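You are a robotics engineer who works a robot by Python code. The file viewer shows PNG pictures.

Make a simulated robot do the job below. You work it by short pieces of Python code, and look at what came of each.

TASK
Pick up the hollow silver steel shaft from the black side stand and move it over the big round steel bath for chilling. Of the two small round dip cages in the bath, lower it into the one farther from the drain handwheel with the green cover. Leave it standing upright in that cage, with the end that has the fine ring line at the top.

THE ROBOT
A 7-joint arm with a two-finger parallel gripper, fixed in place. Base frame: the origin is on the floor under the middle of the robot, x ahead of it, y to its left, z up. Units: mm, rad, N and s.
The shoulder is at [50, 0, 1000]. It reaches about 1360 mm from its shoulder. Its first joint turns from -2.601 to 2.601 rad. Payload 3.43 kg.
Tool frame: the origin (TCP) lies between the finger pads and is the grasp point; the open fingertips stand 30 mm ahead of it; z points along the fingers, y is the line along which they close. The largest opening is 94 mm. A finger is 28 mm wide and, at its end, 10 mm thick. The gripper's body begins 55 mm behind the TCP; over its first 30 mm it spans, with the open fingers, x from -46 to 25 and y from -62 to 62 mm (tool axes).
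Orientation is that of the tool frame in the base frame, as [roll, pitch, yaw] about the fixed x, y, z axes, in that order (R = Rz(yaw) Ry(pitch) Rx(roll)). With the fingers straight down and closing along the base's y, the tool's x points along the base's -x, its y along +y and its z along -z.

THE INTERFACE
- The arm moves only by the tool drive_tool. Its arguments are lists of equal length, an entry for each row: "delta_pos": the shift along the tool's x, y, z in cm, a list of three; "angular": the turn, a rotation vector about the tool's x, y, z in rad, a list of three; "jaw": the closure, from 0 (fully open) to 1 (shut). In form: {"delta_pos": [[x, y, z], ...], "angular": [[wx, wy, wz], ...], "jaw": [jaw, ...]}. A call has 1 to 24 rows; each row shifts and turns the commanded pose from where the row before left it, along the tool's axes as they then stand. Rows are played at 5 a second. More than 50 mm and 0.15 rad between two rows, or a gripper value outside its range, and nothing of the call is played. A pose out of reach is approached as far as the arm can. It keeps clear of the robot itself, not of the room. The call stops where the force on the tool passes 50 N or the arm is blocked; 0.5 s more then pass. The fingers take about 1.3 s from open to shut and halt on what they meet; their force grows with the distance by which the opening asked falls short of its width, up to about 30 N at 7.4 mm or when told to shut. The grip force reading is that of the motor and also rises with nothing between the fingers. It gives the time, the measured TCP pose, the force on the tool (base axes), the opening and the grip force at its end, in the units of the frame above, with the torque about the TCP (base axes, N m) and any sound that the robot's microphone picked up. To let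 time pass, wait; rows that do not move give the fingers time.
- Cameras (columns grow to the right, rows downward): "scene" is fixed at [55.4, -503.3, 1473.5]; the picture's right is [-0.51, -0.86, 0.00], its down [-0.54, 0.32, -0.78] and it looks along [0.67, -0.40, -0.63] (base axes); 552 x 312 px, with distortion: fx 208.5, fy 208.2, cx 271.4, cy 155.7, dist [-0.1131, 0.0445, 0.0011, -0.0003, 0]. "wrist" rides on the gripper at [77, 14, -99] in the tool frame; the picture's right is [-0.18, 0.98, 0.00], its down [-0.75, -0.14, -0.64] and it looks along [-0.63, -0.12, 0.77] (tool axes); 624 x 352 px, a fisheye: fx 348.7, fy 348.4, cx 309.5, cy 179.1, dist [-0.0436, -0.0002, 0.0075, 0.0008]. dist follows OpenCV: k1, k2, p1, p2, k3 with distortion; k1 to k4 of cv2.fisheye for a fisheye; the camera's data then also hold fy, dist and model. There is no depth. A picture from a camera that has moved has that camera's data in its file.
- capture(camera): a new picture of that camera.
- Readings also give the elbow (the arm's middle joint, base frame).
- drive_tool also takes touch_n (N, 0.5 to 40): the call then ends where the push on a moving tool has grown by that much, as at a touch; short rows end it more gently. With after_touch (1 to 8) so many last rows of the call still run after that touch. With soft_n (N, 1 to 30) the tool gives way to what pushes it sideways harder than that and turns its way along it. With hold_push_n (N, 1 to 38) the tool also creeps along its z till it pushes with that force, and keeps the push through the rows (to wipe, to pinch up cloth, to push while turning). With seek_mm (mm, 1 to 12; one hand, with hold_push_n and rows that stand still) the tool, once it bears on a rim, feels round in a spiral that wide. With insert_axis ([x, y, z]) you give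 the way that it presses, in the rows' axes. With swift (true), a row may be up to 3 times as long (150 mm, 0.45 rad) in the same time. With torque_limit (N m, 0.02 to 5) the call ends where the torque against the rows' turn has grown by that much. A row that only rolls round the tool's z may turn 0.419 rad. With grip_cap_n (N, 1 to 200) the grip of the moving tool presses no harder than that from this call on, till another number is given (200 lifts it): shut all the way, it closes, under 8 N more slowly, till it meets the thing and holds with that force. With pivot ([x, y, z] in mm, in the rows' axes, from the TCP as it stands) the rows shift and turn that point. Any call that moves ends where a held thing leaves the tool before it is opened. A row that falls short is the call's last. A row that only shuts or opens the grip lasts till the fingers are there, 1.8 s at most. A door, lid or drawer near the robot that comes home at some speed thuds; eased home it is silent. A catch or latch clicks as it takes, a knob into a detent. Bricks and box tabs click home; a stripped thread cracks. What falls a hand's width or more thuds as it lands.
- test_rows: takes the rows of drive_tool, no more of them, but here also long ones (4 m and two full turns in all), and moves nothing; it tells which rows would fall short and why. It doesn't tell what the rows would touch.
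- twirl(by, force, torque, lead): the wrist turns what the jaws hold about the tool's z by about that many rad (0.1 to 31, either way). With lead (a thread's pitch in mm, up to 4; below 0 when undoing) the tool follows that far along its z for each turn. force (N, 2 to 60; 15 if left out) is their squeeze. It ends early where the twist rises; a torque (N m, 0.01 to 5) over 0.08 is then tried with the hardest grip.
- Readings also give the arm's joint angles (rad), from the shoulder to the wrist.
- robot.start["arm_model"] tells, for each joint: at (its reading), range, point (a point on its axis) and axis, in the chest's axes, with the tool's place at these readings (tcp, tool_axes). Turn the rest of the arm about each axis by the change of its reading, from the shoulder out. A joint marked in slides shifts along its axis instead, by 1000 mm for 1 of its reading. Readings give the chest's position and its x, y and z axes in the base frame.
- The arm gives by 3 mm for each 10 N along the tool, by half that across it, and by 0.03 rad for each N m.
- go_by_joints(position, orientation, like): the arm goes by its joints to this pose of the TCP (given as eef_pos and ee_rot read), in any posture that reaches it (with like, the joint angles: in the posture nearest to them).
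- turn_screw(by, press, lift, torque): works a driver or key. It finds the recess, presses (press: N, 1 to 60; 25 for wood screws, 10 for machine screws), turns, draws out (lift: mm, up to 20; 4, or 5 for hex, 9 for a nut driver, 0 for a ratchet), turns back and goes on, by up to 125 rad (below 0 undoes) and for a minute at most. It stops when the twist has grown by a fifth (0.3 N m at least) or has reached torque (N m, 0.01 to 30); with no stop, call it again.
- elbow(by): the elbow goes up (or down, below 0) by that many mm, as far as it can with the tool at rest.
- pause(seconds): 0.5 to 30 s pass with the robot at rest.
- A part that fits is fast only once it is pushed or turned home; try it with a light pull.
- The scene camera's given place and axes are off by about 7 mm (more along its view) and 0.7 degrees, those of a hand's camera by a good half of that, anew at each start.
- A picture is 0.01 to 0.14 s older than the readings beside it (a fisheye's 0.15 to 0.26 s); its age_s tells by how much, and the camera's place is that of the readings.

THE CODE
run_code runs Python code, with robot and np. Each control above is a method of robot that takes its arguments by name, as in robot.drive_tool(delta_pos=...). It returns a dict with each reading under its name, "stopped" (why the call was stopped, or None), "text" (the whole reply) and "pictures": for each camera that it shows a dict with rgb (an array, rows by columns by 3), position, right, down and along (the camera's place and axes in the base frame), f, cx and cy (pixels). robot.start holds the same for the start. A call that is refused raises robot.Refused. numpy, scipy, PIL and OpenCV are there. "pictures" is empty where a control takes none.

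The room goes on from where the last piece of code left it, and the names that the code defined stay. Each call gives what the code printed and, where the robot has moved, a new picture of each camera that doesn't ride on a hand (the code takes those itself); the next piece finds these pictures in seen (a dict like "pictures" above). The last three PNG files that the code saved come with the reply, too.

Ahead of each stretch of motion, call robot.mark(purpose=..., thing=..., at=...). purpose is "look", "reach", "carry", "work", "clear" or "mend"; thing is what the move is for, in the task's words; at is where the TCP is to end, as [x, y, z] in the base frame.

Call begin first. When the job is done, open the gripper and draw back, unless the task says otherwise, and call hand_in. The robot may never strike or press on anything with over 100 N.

Request:
begin()

```text
The code runs in /workdir/runs/start0.
time: 0.0
eef_pos: [952.8, -234.1, 1136.1]
ee_rot: [3.141, 0.001, -3.142]
contact_force: [-0.4, 0.7, 0.5]
moment: [0.0, 0.01, 0.04]
opening: 93.7
grasp_force: 0.0
joint angles: [0.255, 1.918, 0.246, 0.246, 0.0, -1.918, -0.255]
elbow: [863.8, -209.8, 1301.9]
chest position: [0.7, -0.6, 999.9]
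chest axes: [[1.0, 0.0, 0.0], [0.0, 1.0, 0.0], [0.0, 0.0, 1.0]]
at 0 s; pictures: scene
```

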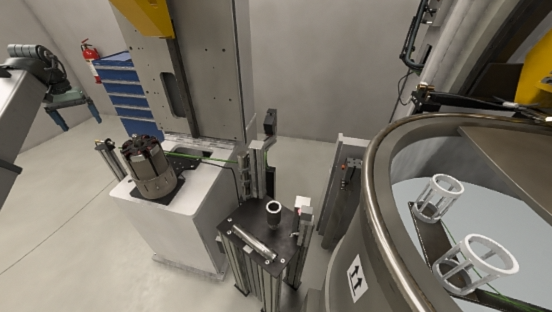

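```python
from PIL import Image
import cv2
print(robot.start.keys())
print(robot.start['arm_model'])
print({k:v for k,v in robot.start['pictures']['scene'].items() if k!='rgb'})
s=robot.capture(camera='scene'); w=robot.capture(camera='wrist')
print(w['text'])
S0=s['pictures']['scene'];W0=w['pictures']['wrist']
print({k:v for k,v in W0.items() if k!='rgb'})
def save(p,name,sc=3,box=None):
    im=Image.fromarray(p['rgb'] if isinstance(p,dict) else p)
    if box: im=im.crop(box)
    im.resize((int(im.width*sc),int(im.height*sc)),Image.BICUBIC).save(name)
save(S0,'s.png');save(W0,'w.png',2.5)
```

```text
dict_keys(['stopped', 'text', 'time', 'eef_pos', 'ee_rot', 'contact_force', 'moment', 'opening', 'grasp_force', 'joint angles', 'elbow', 'chest position', 'chest axes', 'pictures', 'arm_model'])
{'at': [0.25412, 1.91742, 0.24592, 0.24592, 0.0, -1.91742, -0.25412], 'range': [[-2.56563, 2.56563], [0.66323, 2.40855], [0.0, 0.33161], [0.0, 0.33161], [-2.86234, 2.86234], [-2.00713, 2.00713], [-3.00197, 3.00197]], 'point': [[50.0, 0.0, -130.0], [50.0, 0.0, 0.0], [619.9, -148.0, 212.6], [862.0, -210.9, 303.0], [862.0, -210.9, 303.0], [953.1, -234.5, 337.0], [953.1, -234.5, 272.0]], 'axis': [[0.0, 0.0, -1.0], [-0.2514, -0.9679, 0.0], [0.9103, -0.2364, 0.3397], [0.9103, -0.2364, 0.3397], [0.9103, -0.2364, 0.3397], [-0.2514, -0.9679, 0.0001], [0.0, -0.0001, -1.0]], 'slides': [False, False, True, True, False, False, False], 'tcp': [953.1, -234.6, 137.0], 'tool_axes': [[-1.0, 0.0001, 0.0], [0.0001, 1.0, -0.0001], [0.0, -0.0001, -1.0]]}
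{'position': array([  55.4, -503.3, 1473.5]), 'right': array([-0.5123, -0.8588,  0.    ]), 'down': array([-0.5407,  0.3226, -0.7769]), 'along': array([ 0.6672, -0.398 , -0.6296]), 'f': 208.5, 'cx': 271.4, 'cy': 155.7, 'fy': 208.2, 'dist': array([-0.1131,  0.0445,  0.0011, -0.0003,  0.    ]), 'model': 'radial', 'age_s': 0.103}
taken
{'position': array([ 877.4, -220.6, 1236.1]), 'right': array([1.854e-01, 9.827e-01, 5.000e-04]), 'down': array([ 0.7529, -0.1424,  0.6426]), 'along': array([ 0.6315, -0.1187, -0.7662]), 'f': 348.7, 'cx': 309.5, 'cy': 179.1, 'fy': 348.4, 'dist': array([-0.0436, -0.0002,  0.0075,  0.0008]), 'model': 'fisheye', 'age_s': 0.175}
at 0 s; pictures: s.png, w.png
```

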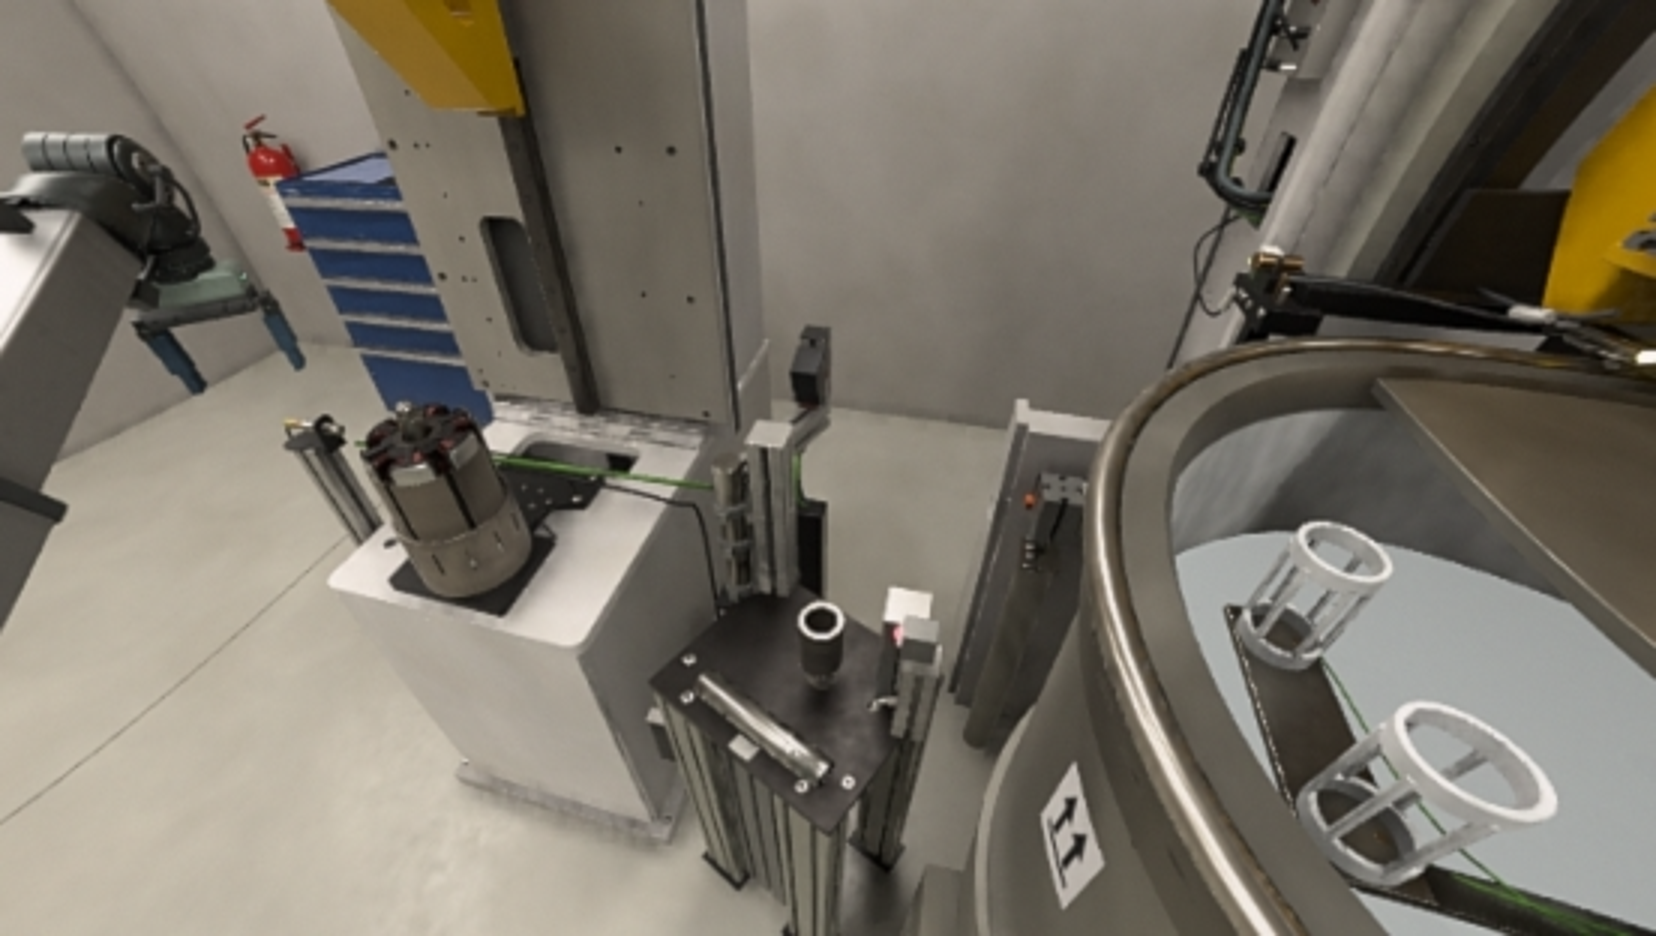

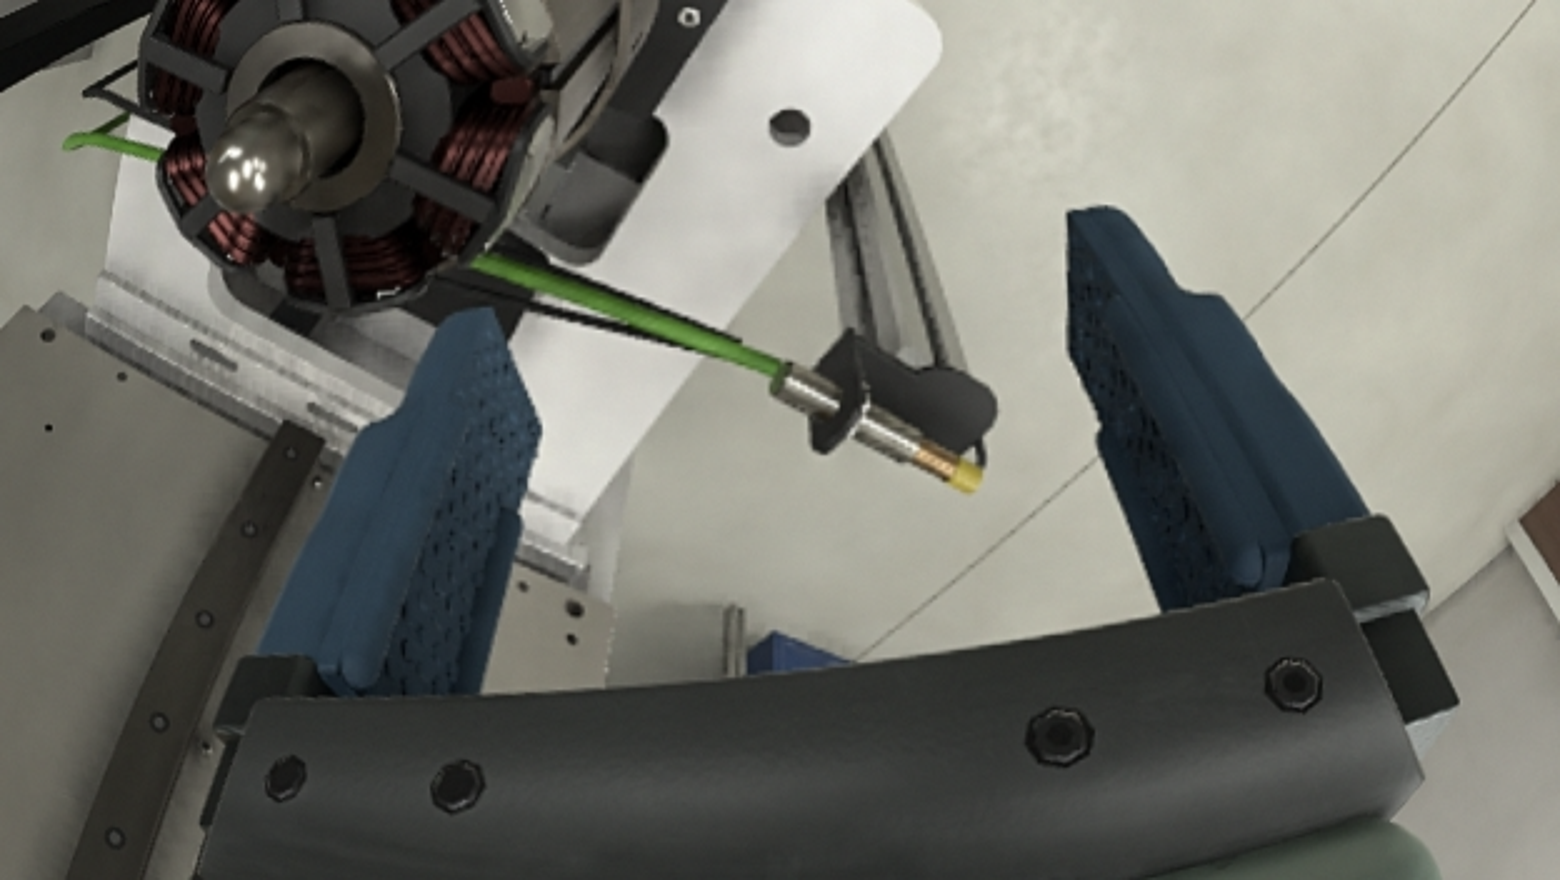

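```python
def avg(cam,n=8):
    ps=[robot.capture(camera=cam)['pictures'][cam] for _ in range(n)]
    p=dict(ps[-1]); p['rgb']=np.mean([q['rgb'].astype(float) for q in ps],0).round().astype(np.uint8); return p
S0=avg('scene'); W0=avg('wrist',4)
save(S0,'a.png',12,(205,180,325,290))
save(S0,'b.png',7,(360,140,552,312))
save(S0,'c.png',7,(360,0,552,150))
def ray(p,u,v):
    K=np.array([[p['f'],0,p['cx']],[0,p['fy'],p['cy']],[0,0,1.]])
    pt=np.array([[[u,v]]],float)
    if p['model']=='fisheye': x=cv2.fisheye.undistortPoints(pt,K,np.array(p['dist']))[0,0]
    else: x=cv2.undistortPointsIter(pt,K,np.array(p['dist']),None,None,(3,100,1e-9))[0,0]
    d=x[0]*p['right']+x[1]*p['down']+p['along']; return d/np.linalg.norm(d)
def atz(p,u,v,z):
    d=ray(p,u,v); return p['position']+d*(z-p['position'][2])/d[2]
def proj(p,X):
    X=np.atleast_2d(np.array(X,float))-p['position']
    c=np.stack([X@p['right'],X@p['down'],X@p['along']],1)
    K=np.array([[p['f'],0,p['cx']],[0,p['fy'],p['cy']],[0,0,1.]])
    if p['model']=='fisheye':
        r=np.hypot(c[:,0],c[:,1]); th=np.arctan2(r,c[:,2]); k=p['dist']
        td=th*(1+k[0]*th**2+k[1]*th**4+k[2]*th**6+k[3]*th**8)
        return np.stack([p['cx']+p['f']*td*c[:,0]/r,p['cy']+p['fy']*td*c[:,1]/r],1)
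    return cv2.projectPoints(c,np.zeros(3),np.zeros(3),K,np.array(p['dist']))[0][:,0]
def tri(obs):
    A=np.zeros((3,3));b=np.zeros(3)
    for p,u,v in obs:
        d=ray(p,u,v);M=np.eye(3)-np.outer(d,d);A+=M;b+=M@p['position']
    X=np.linalg.solve(A,b)
    return X,[np.round(proj(p,X)[0]-[u,v],1) for p,u,v in obs]
np.set_printoptions(precision=3,suppress=True)
for z in (700,800,900,1000):
    print(z,[atz(S0,*uv,z).round() for uv in [(235,228),(273,256),(273.5,207),(448,185),(491,254)]])
print(tri([(S0,134.5,136),(W0,97,71)]))
```

```text
700 [array([ 541., -616.,  700.]), array([ 358., -691.,  700.]), array([ 552., -811.,  700.]), array([  183., -1673.,   700.]), array([  -85., -1416.,   700.])]
800 [array([ 478., -602.,  800.]), array([ 319., -667.,  800.]), array([ 488., -771.,  800.]), array([  166., -1521.,   800.]), array([  -67., -1298.,   800.])]
900 [array([ 416., -587.,  900.]), array([ 280., -642.,  900.]), array([ 424., -731.,  900.]), array([  150., -1370.,   900.]), array([  -49., -1180.,   900.])]
1000 [array([ 353., -572., 1000.]), array([ 241., -618., 1000.]), array([ 359., -691., 1000.]), array([  133., -1219.,  1000.]), array([  -30., -1062.,  1000.])]
(array([ 917.103, -377.567, 1032.637]), [array([ 0.4, -0.7]), array([ 2.9, -3.8])])
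at 0 s; pictures: a.png, b.png, c.png
```

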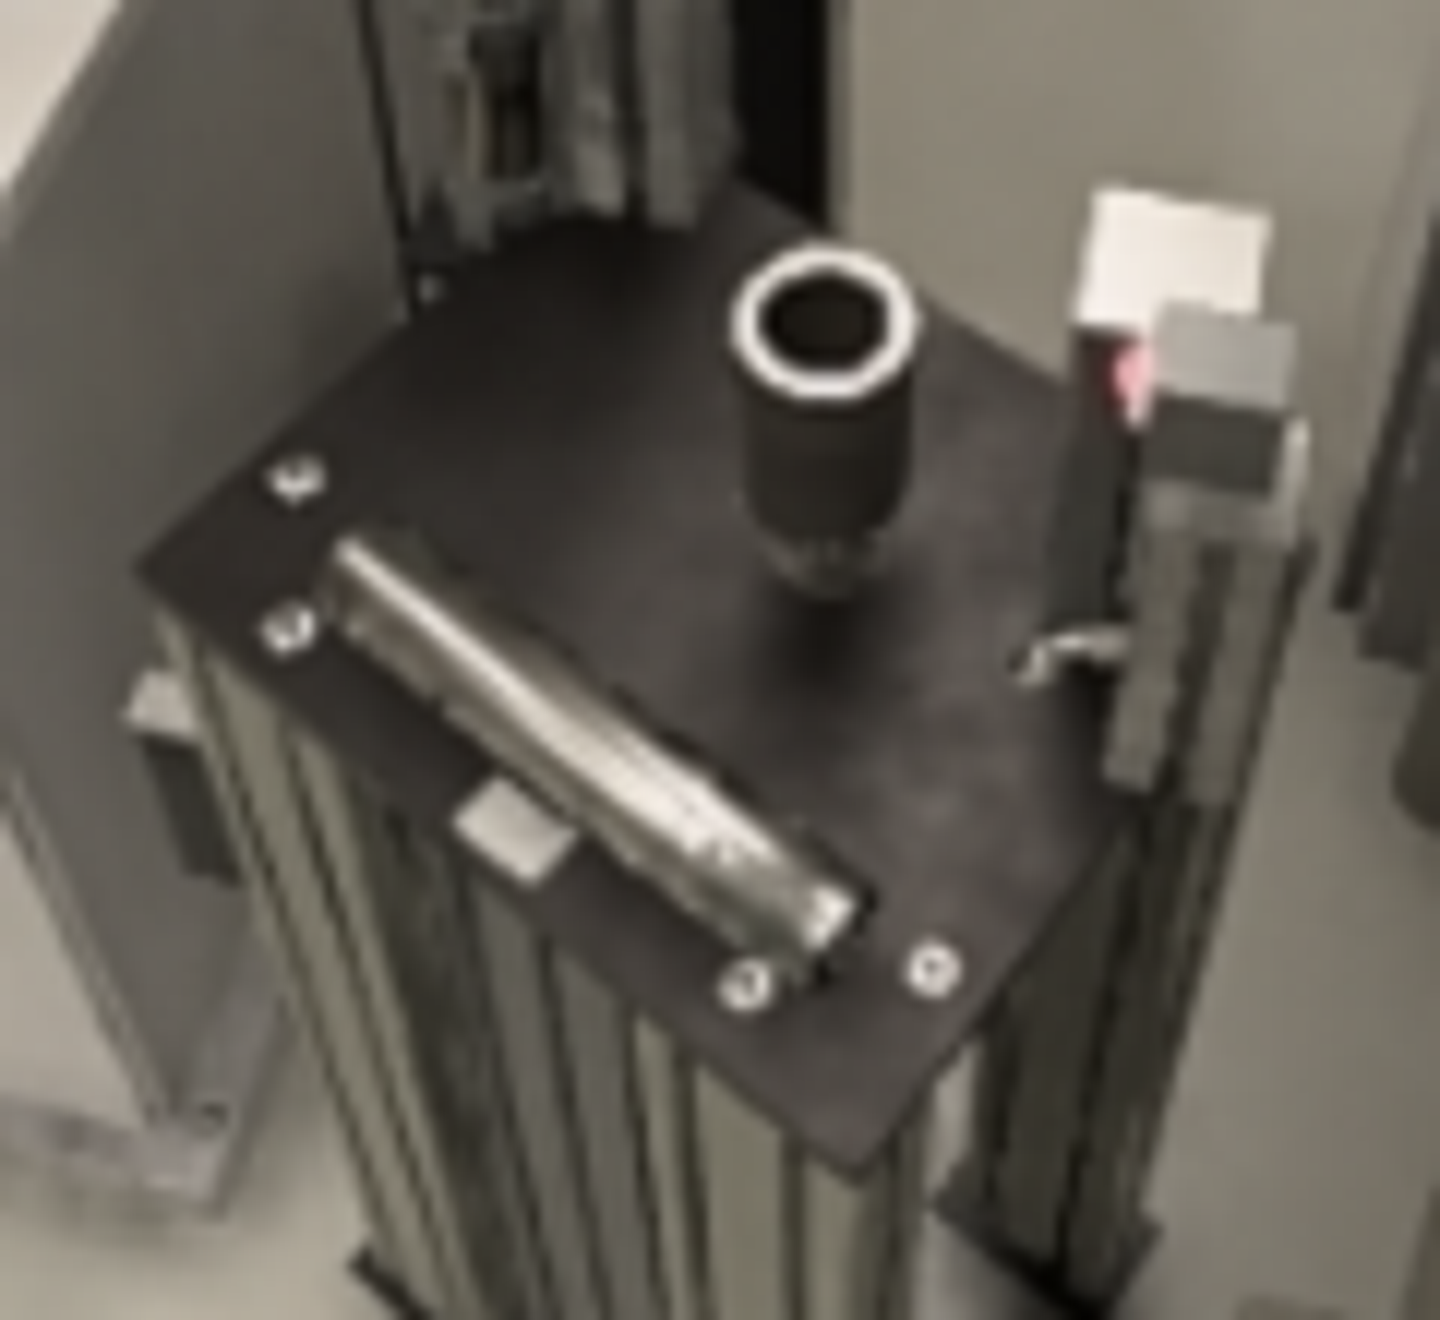

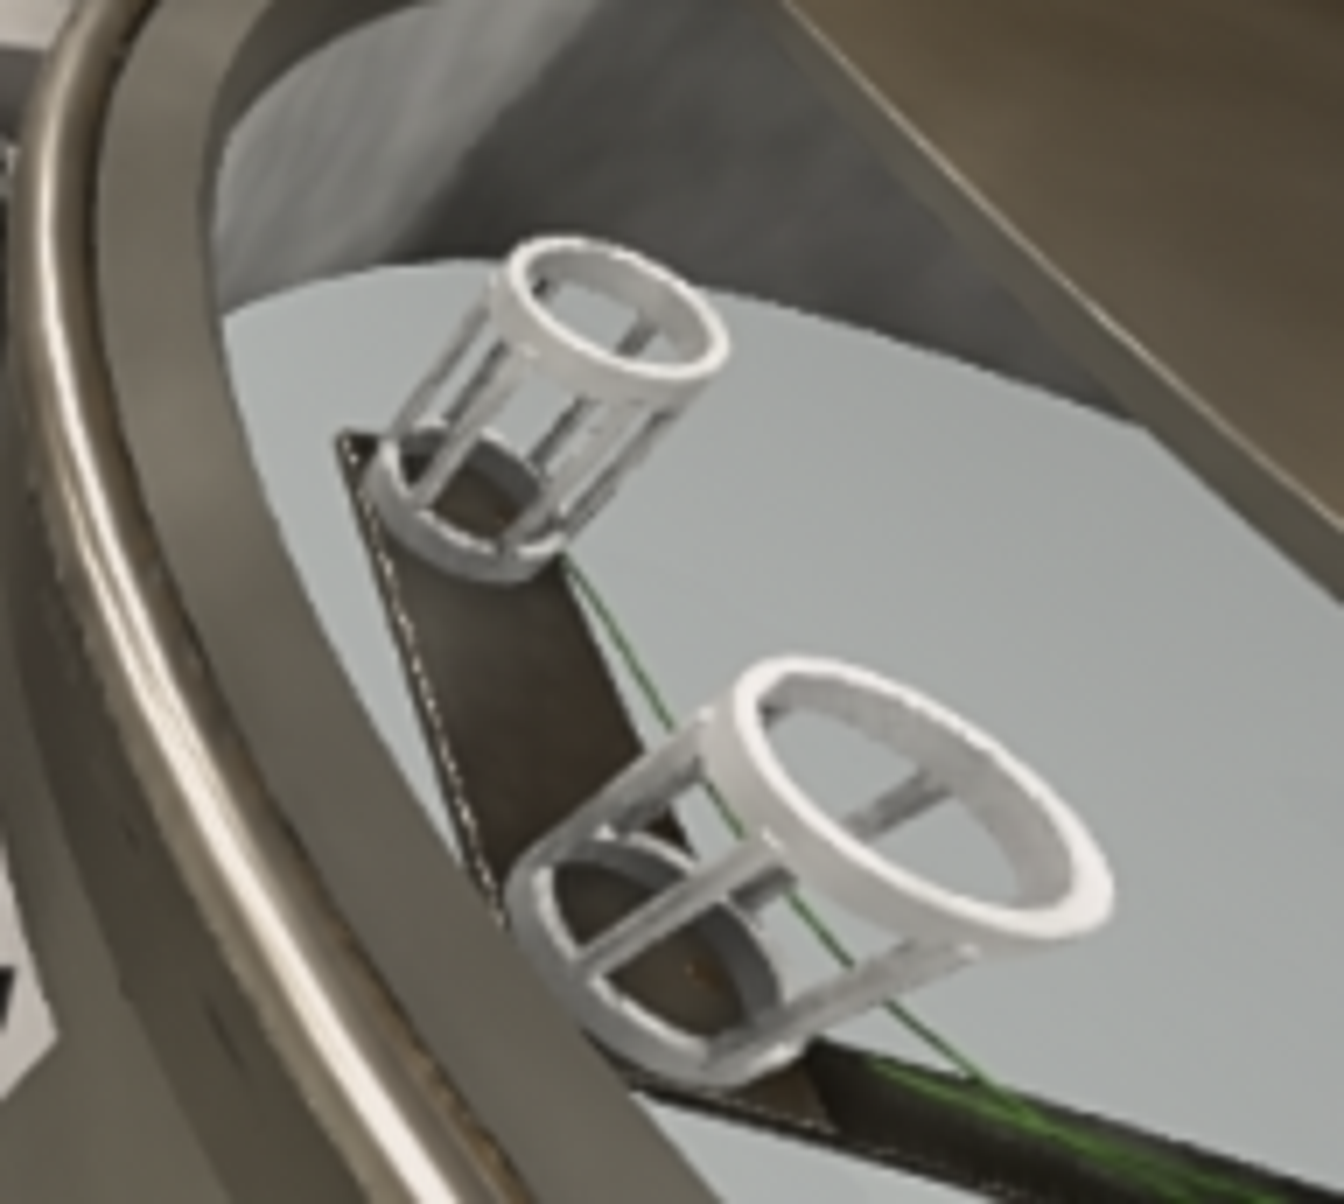

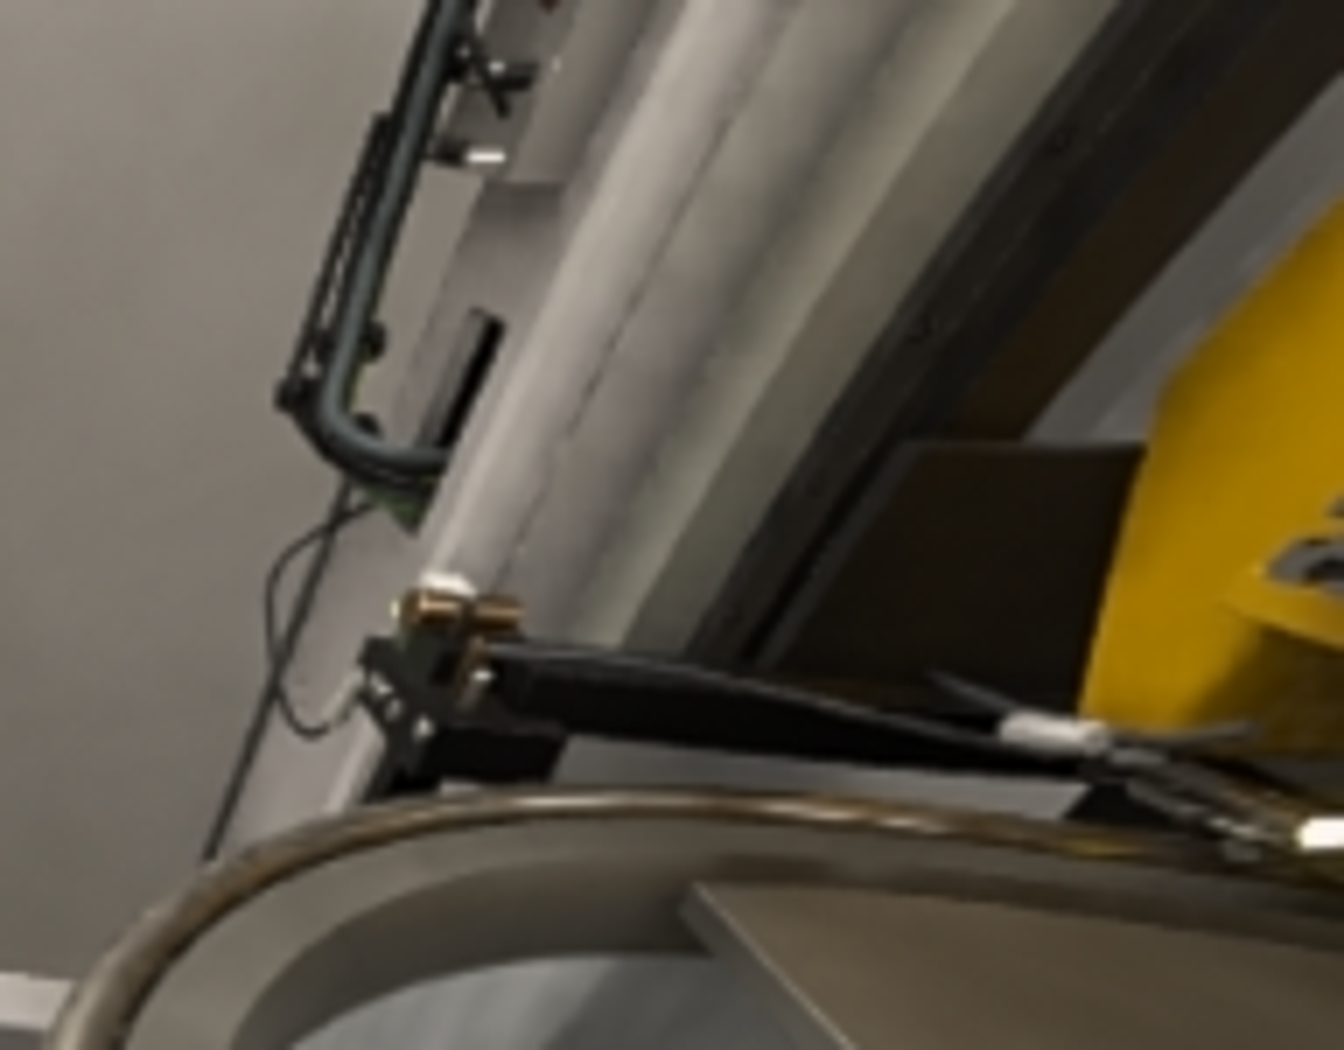

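```python
for n,uv in dict(footL=(234.5,285.5),footL2=(246.5,296),footR=(283.5,280),footR2=(301,282),footR3=(296,290.5),pb1=(152,258),pb2=(222,280)).items(): print(n,atz(S0,*uv,0).round())
for z in (600,700,750,800,850,900):
    print(z,[atz(S0,*uv,z).round()[:2] for uv in [(216,227),(276.5,278),(299,247),(266,194.5)]])
from scipy.optimize import least_squares
def circfit(P):
    P=np.array(P)[:,:2];A=np.c_[2*P,np.ones(len(P))];s=np.linalg.lstsq(A,(P**2).sum(1),rcond=None)[0]
    r=np.sqrt(s[2]+s[0]**2+s[1]**2);return s[:2],r,np.abs(np.linalg.norm(P-s[:2],axis=1)-r).max()
rim=[(1270/3,930/3),(1180/3,780/3),(1120/3,640/3),(1101/3,510/3),(1130/3,420/3),(1200/3,365/3),(1320/3,343/3),(1500/3,354/3),(1640/3,372/3)]
for z in (1000,1100,1200,1250,1300):
    print(z,circfit([atz(S0,*uv,z) for uv in rim]))
cA=[(360+x/7-.5,140+y/7-.5) for x,y in [(503,275),(560,236),(650,258),(730,340),(670,380),(570,350)]]
cB=[(360+x/7-.5,140+y/7-.5) for x,y in [(735,700),(800,655),(950,710),(1075,810),(1113,890),(1040,938),(900,890),(790,810)]]
for z in (1000,1100,1200,1250,1300):
    print(z,circfit([atz(S0,*uv,z) for uv in cA]),circfit([atz(S0,*uv,z) for uv in cB]))
save(S0,'a.png',6,(200,90,400,312))
```

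```text
footL [ 589. -543.    0.]
footL2 [ 494. -583.    0.]
footR [ 456. -835.    0.]
footR2 [ 385. -927.    0.]
footR3 [ 360. -868.    0.]
pb1 [1050.  -92.    0.]
pb2 [ 661. -484.    0.]
600 [array([ 654., -554.]), array([ 313., -681.]), array([ 373., -834.]), array([ 709., -859.])]
700 [array([ 585., -549.]), array([ 284., -660.]), array([ 337., -796.]), array([ 634., -818.])]
750 [array([ 551., -546.]), array([ 269., -650.]), array([ 319., -777.]), array([ 596., -798.])]
800 [array([ 517., -543.]), array([ 254., -640.]), array([ 300., -758.]), array([ 559., -777.])]
850 [array([ 483., -540.]), array([ 240., -630.]), array([ 282., -739.]), array([ 522., -757.])]
900 [array([ 448., -537.]), array([ 225., -620.]), array([ 264., -720.]), array([ 484., -737.])]
1000 (array([ -206.664, -1453.112]), np.float64(671.3589012457771), np.float64(1.224218611512697))
1100 (array([ -151.318, -1252.518]), np.float64(529.5724384697239), np.float64(0.9656719142687962))
1200 (array([  -95.972, -1051.924]), np.float64(387.7859756938308), np.float64(0.7071252170338198))
1250 (array([ -68.299, -951.627]), np.float64(316.89274430599176), np.float64(0.5778518684161327))
1300 (array([ -40.626, -851.33 ]), np.float64(245.99951291826912), np.float64(0.44857851979597285))
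1000 (array([  139.747, -1226.772]), np.float64(47.86369798949717), np.float64(2.2736666295127606)) (array([  -25.176, -1065.648]), np.float64(46.298679462474595), np.float64(1.261259263862506))
1100 (array([  121.934, -1073.979]), np.float64(37.75520844577622), np.float64(1.7934836032188741)) (array([  -8.159, -946.884]), np.float64(36.52071125498122), np.float64(0.9948898311448033))
1200 (array([ 104.12 , -921.187]), np.float64(27.646718902047485), np.float64(1.3133005769383779)) (array([   8.858, -828.12 ]), np.float64(26.74274304748997), np.float64(0.7285203984466015))
1250 (array([  95.213, -844.791]), np.float64(22.592474130194653), np.float64(1.0732090637833096)) (array([  17.367, -768.738]), np.float64(21.853758943754354), np.float64(0.5953356821131699))
1300 (array([  86.307, -768.395]), np.float64(17.538229358330707), np.float64(0.8331175506401642)) (array([  25.875, -709.356]), np.float64(16.964774839989076), np.float64(0.4621509657501015))
at 0 s; pictures: a.png
```

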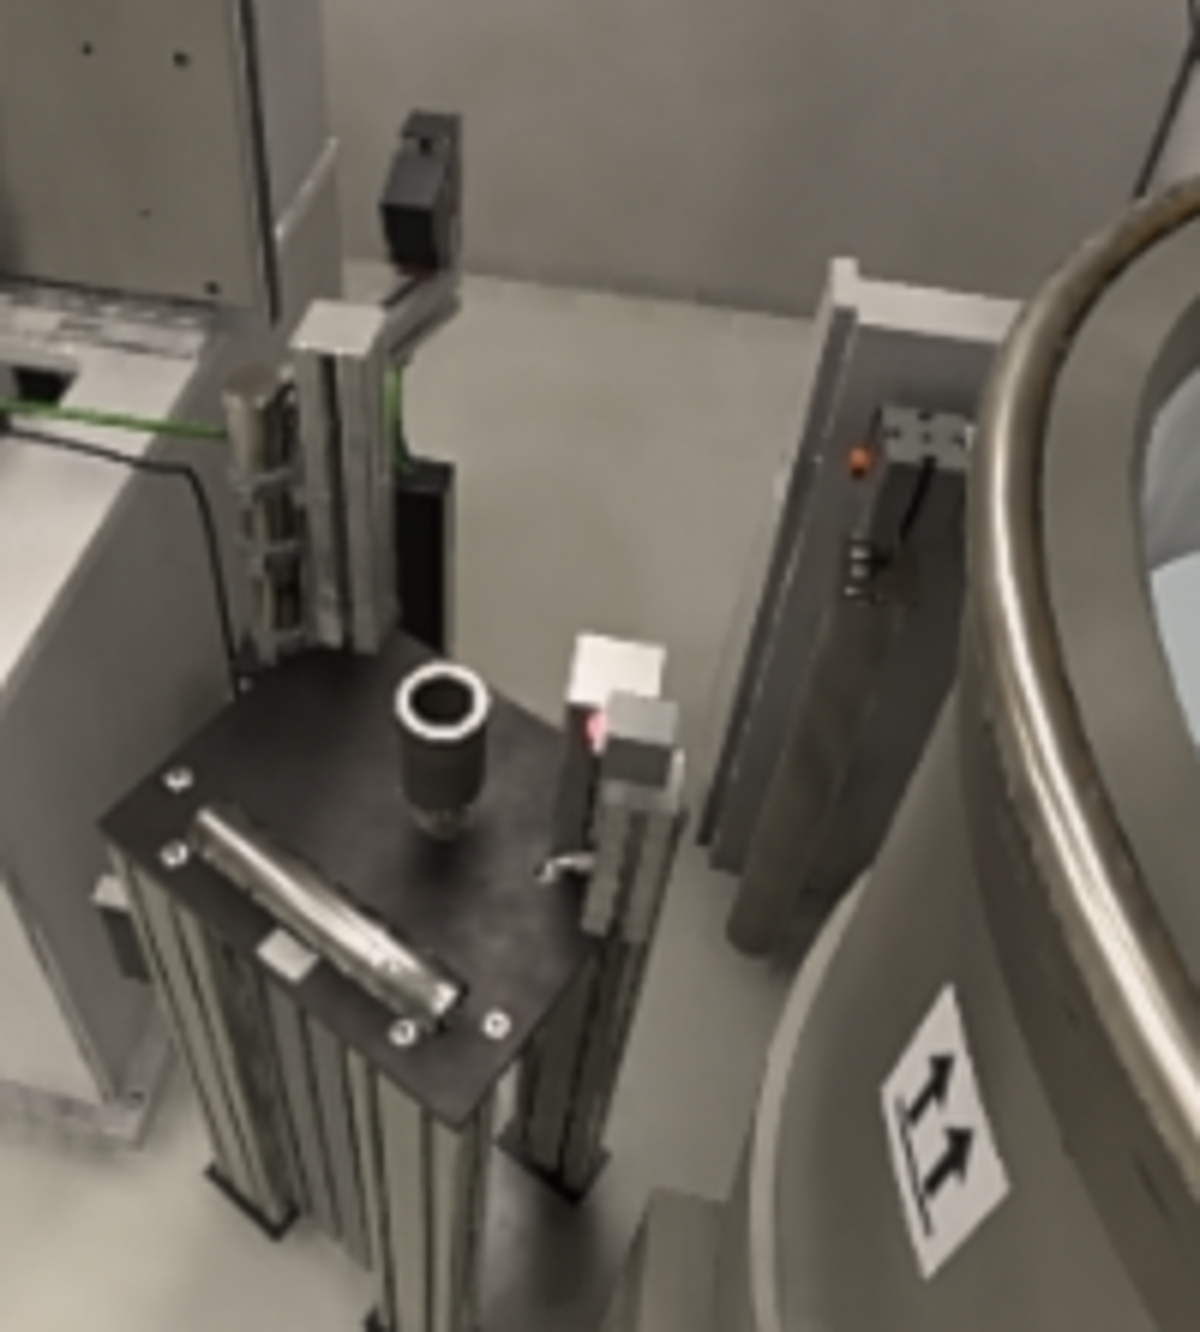

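```python
from scipy.spatial.transform import Rotation as Rot, Slerp, RotationSpline
from scipy.interpolate import CubicSpline, PchipInterpolator
last=robot.start
def pose(r=None):
    r=r or last
    return np.array(r['eef_pos'],float),Rot.from_euler('xyz',r['ee_rot'])
p0,R0=pose()
camT=dict(position=R0.inv().apply(W0['position']-p0),**{k:R0.inv().apply(W0[k]) for k in('right','down','along')})
print(camT)
def camat(p,R):
    c=dict(W0); c['position']=p+R.apply(camT['position'])
    for k in('right','down','along'): c[k]=R.apply(camT[k])
    return c
def Rdown(az,tilt=0):
    # tool -x toward azimuth az; tilt>0: the fingers point toward az
    return Rot.from_euler('z',az,degrees=True)*Rot.from_euler('y',-tilt,degrees=True)*Rot.from_matrix(np.diag([-1.,1,-1]))
def path(wps,step=38,astep=0.115,start=None,nmin=2):
    p,R=start or pose()
    P=np.array([p]+[np.array(w[0],float) for w in wps]); Rs=Rot.concatenate([R]+[w[1] for w in wps])
    c=[max(np.linalg.norm(P[i+1]-P[i])/step,(Rs[i].inv()*Rs[i+1]).magnitude()/astep,1e-3) for i in range(len(P)-1)]
    t=np.r_[0,np.cumsum(c)]
    fp=PchipInterpolator(t,P) if len(P)>2 else (lambda s:P[0]+np.outer(s/t[-1],P[1]-P[0]))
    fr=Slerp(t,Rs)
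    n=max(nmin,int(np.ceil(t[-1]+1.8)))
    v=np.minimum(1,np.minimum(np.arange(n)+1,n-np.arange(n))*0.36)
    s=np.clip(np.cumsum(v)/v.sum()*t[-1],0,t[-1])
    return [(p,R)]+list(zip(fp(s),fr(s)))
def rows(ps,jaw):
    dp=[];an=[]
    for (a,A),(b,B) in zip(ps[:-1],ps[1:]):
        dp.append((A.inv().apply(b-a)/10).tolist()); an.append((A.inv()*B).as_rotvec().tolist())
    j=[float(jaw)]*len(dp) if np.isscalar(jaw) else np.linspace(jaw[0],jaw[1],len(dp)+1)[1:].tolist()
    return dict(delta_pos=dp,angular=an,jaw=j)
def drive(ps,jaw,**kw):
    global last
    r=rows(ps,jaw)
    for i in range(0,len(r['jaw']),24):
        last=robot.drive_tool(**{k:v[i:i+24] for k,v in r.items()},**kw)
        if last['stopped']: break
    print(last['text']); return last
pL=np.array([420,-570,1000.]);RL=Rdown(-78)
c=camat(pL,RL)
print(proj(c,[[520,-611,740],[345,-682,740],[-50,-730,400],[-300,-750,400],[150,-800,900],[470,-760,840]]))
ps=path([((690,-400,1105),Rdown(-38)),(pL,RL)])
print(len(ps)); print(robot.test_rows(**rows(ps,0))['text'])
```

```text
{'position': array([  75.305,   13.529, -100.067]), 'right': array([-0.185,  0.983,  0.   ]), 'down': array([-0.754, -0.142, -0.642]), 'along': array([-0.631, -0.119,  0.767])}
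[[400.43   52.286]
 [243.909 104.103]
 [109.669  62.311]
 [ 42.29   80.997]
 [ 84.596 262.298]
 [352.529 214.68 ]]
20
every row is in reach
at 0 s; pictures: scene
```

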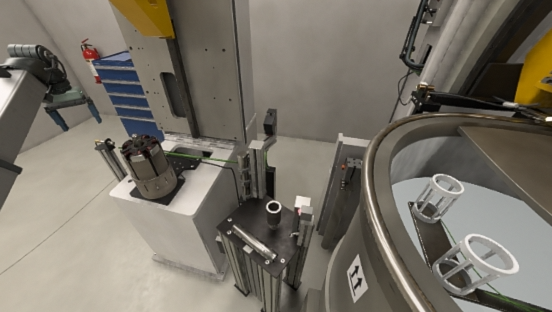

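```python
pL=np.array([410,-565,1010.]);RL=Rdown(-80)
ps=path([((690,-400,1105),Rdown(-38)),(pL,RL)])
robot.mark(purpose='reach',thing='hollow silver steel shaft',at=pL.tolist())
drive(ps,0)
W1=avg('wrist',6);S1=avg('scene',6)
save(W1,'w.png',2.7);save(S1,'s.png',3)
```

```text
time: 4.2
eef_pos: [410.5, -564.2, 1012.0]
ee_rot: [-3.141, 0.006, 1.748]
contact_force: [0.5, -0.1, 0.0]
moment: [0.01, 0.01, 0.01]
opening: 93.7
grasp_force: 0.1
joint angles: [1.004, 1.88, 0.101, 0.101, -0.002, -1.874, 0.391]
elbow: [356.0, -483.9, 1182.4]
joints allow a turn about the tool's z of: [2.618, -3.316]
chest position: [0.7, -0.6, 999.9]
chest axes: [[1.0, 0.0, 0.0], [0.0, 1.0, 0.0], [0.0, 0.0, 1.0]]
at 4 s; pictures: scene, w.png, s.png
```

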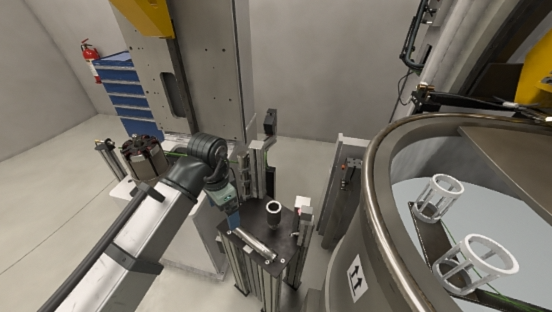

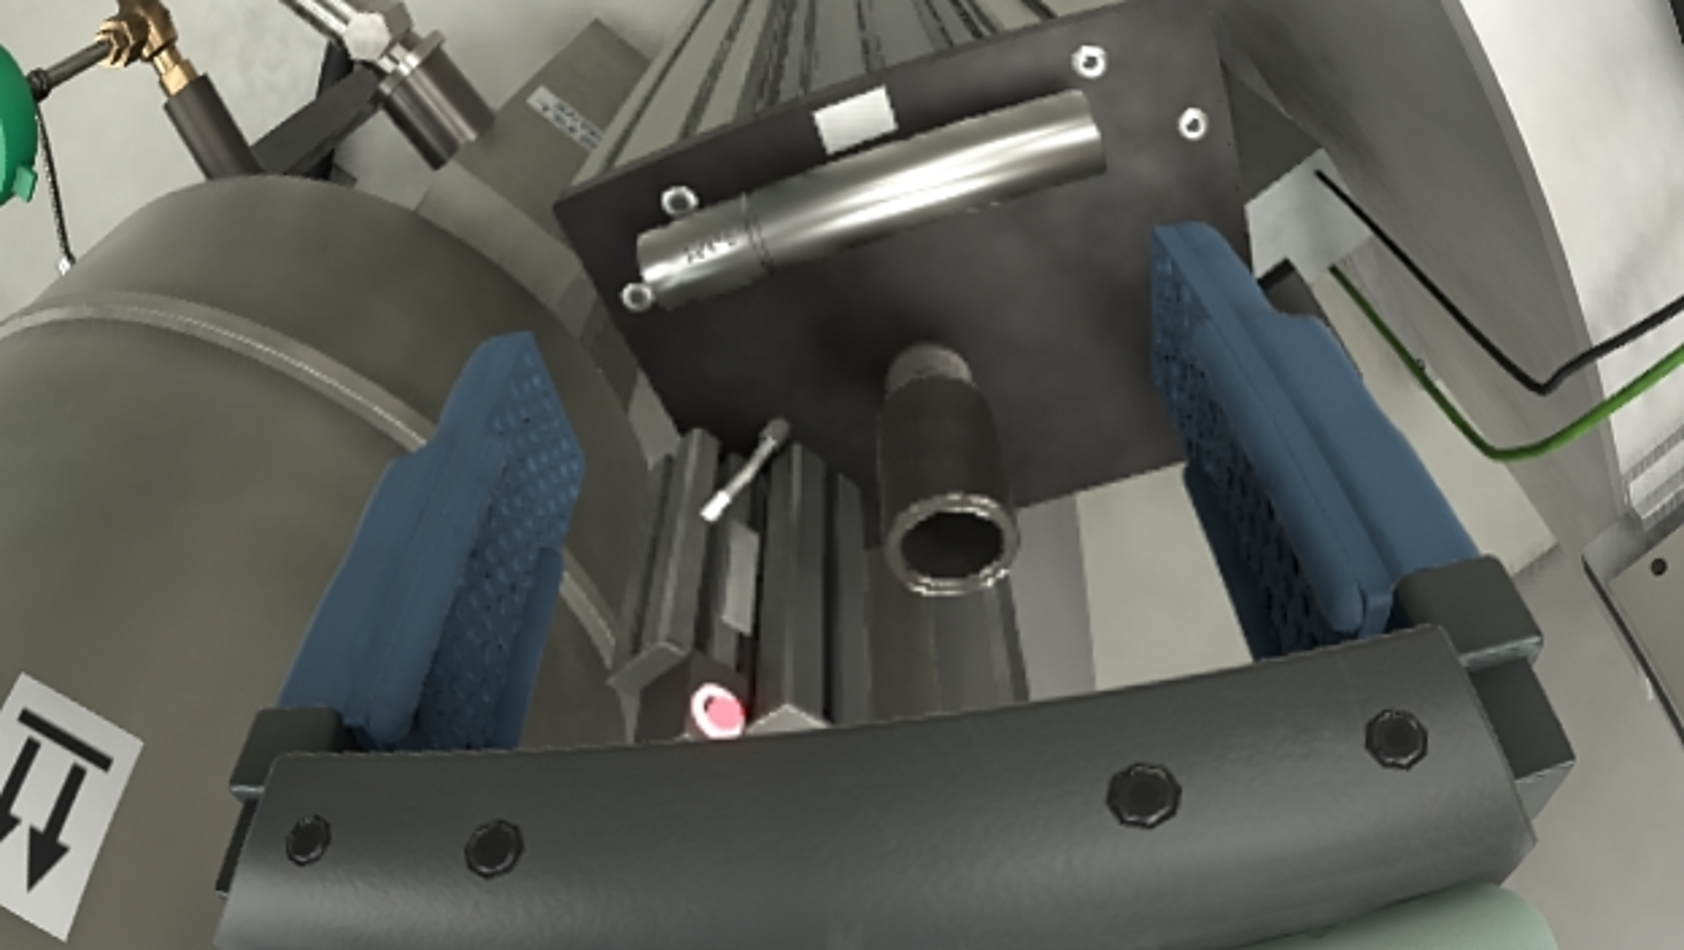

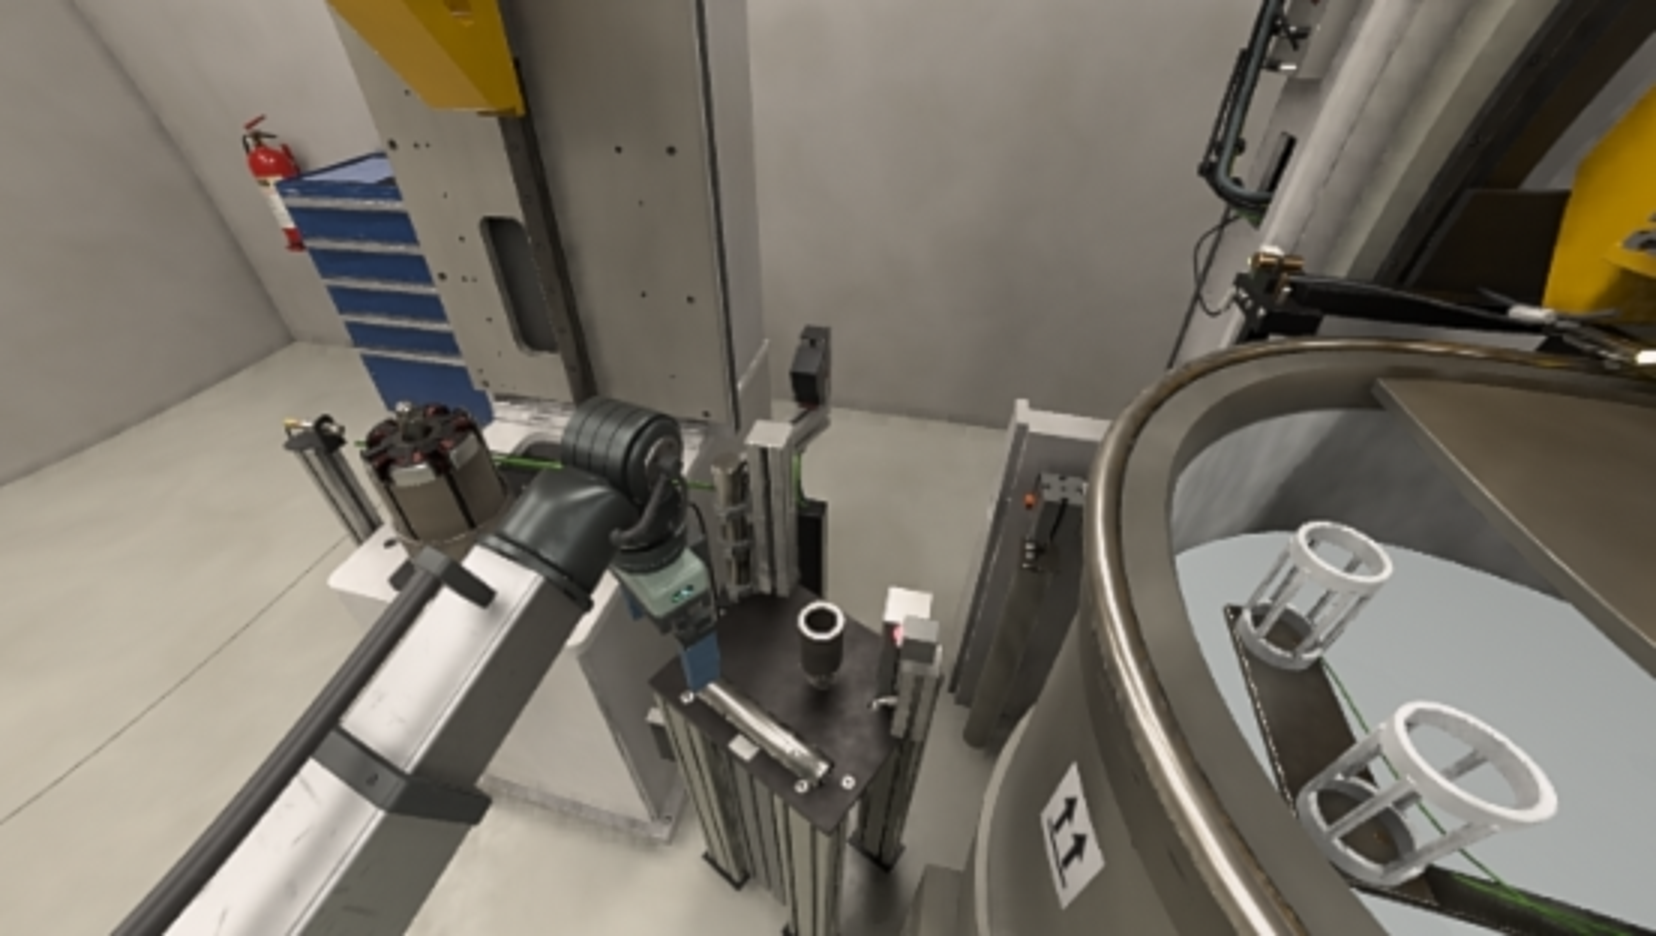

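```python
save(W1,'a.png',6,(195,0,465,140))
save(W1,'b.png',6,(0,230,120,352))
save(S1,'c.png',12,(335,245,385,312))
print(W1['position'])
for z in (0,200,400,600,800): print(z,atz(W1,0,40,z).round(),atz(W1,85,66,z).round())
```

```text
[ 411.9 -486.1 1111.9]
0 [-950. -614.    0.] [-469. -840.    0.]
200 [-705. -591.  200.] [-310. -777.  200.]
400 [-460. -568.  400.] [-152. -713.  400.]
600 [-215. -545.  600.] [   6. -649.  600.]
800 [  30. -522.  800.] [ 165. -585.  800.]
at 4 s; pictures: a.png, b.png, c.png
```

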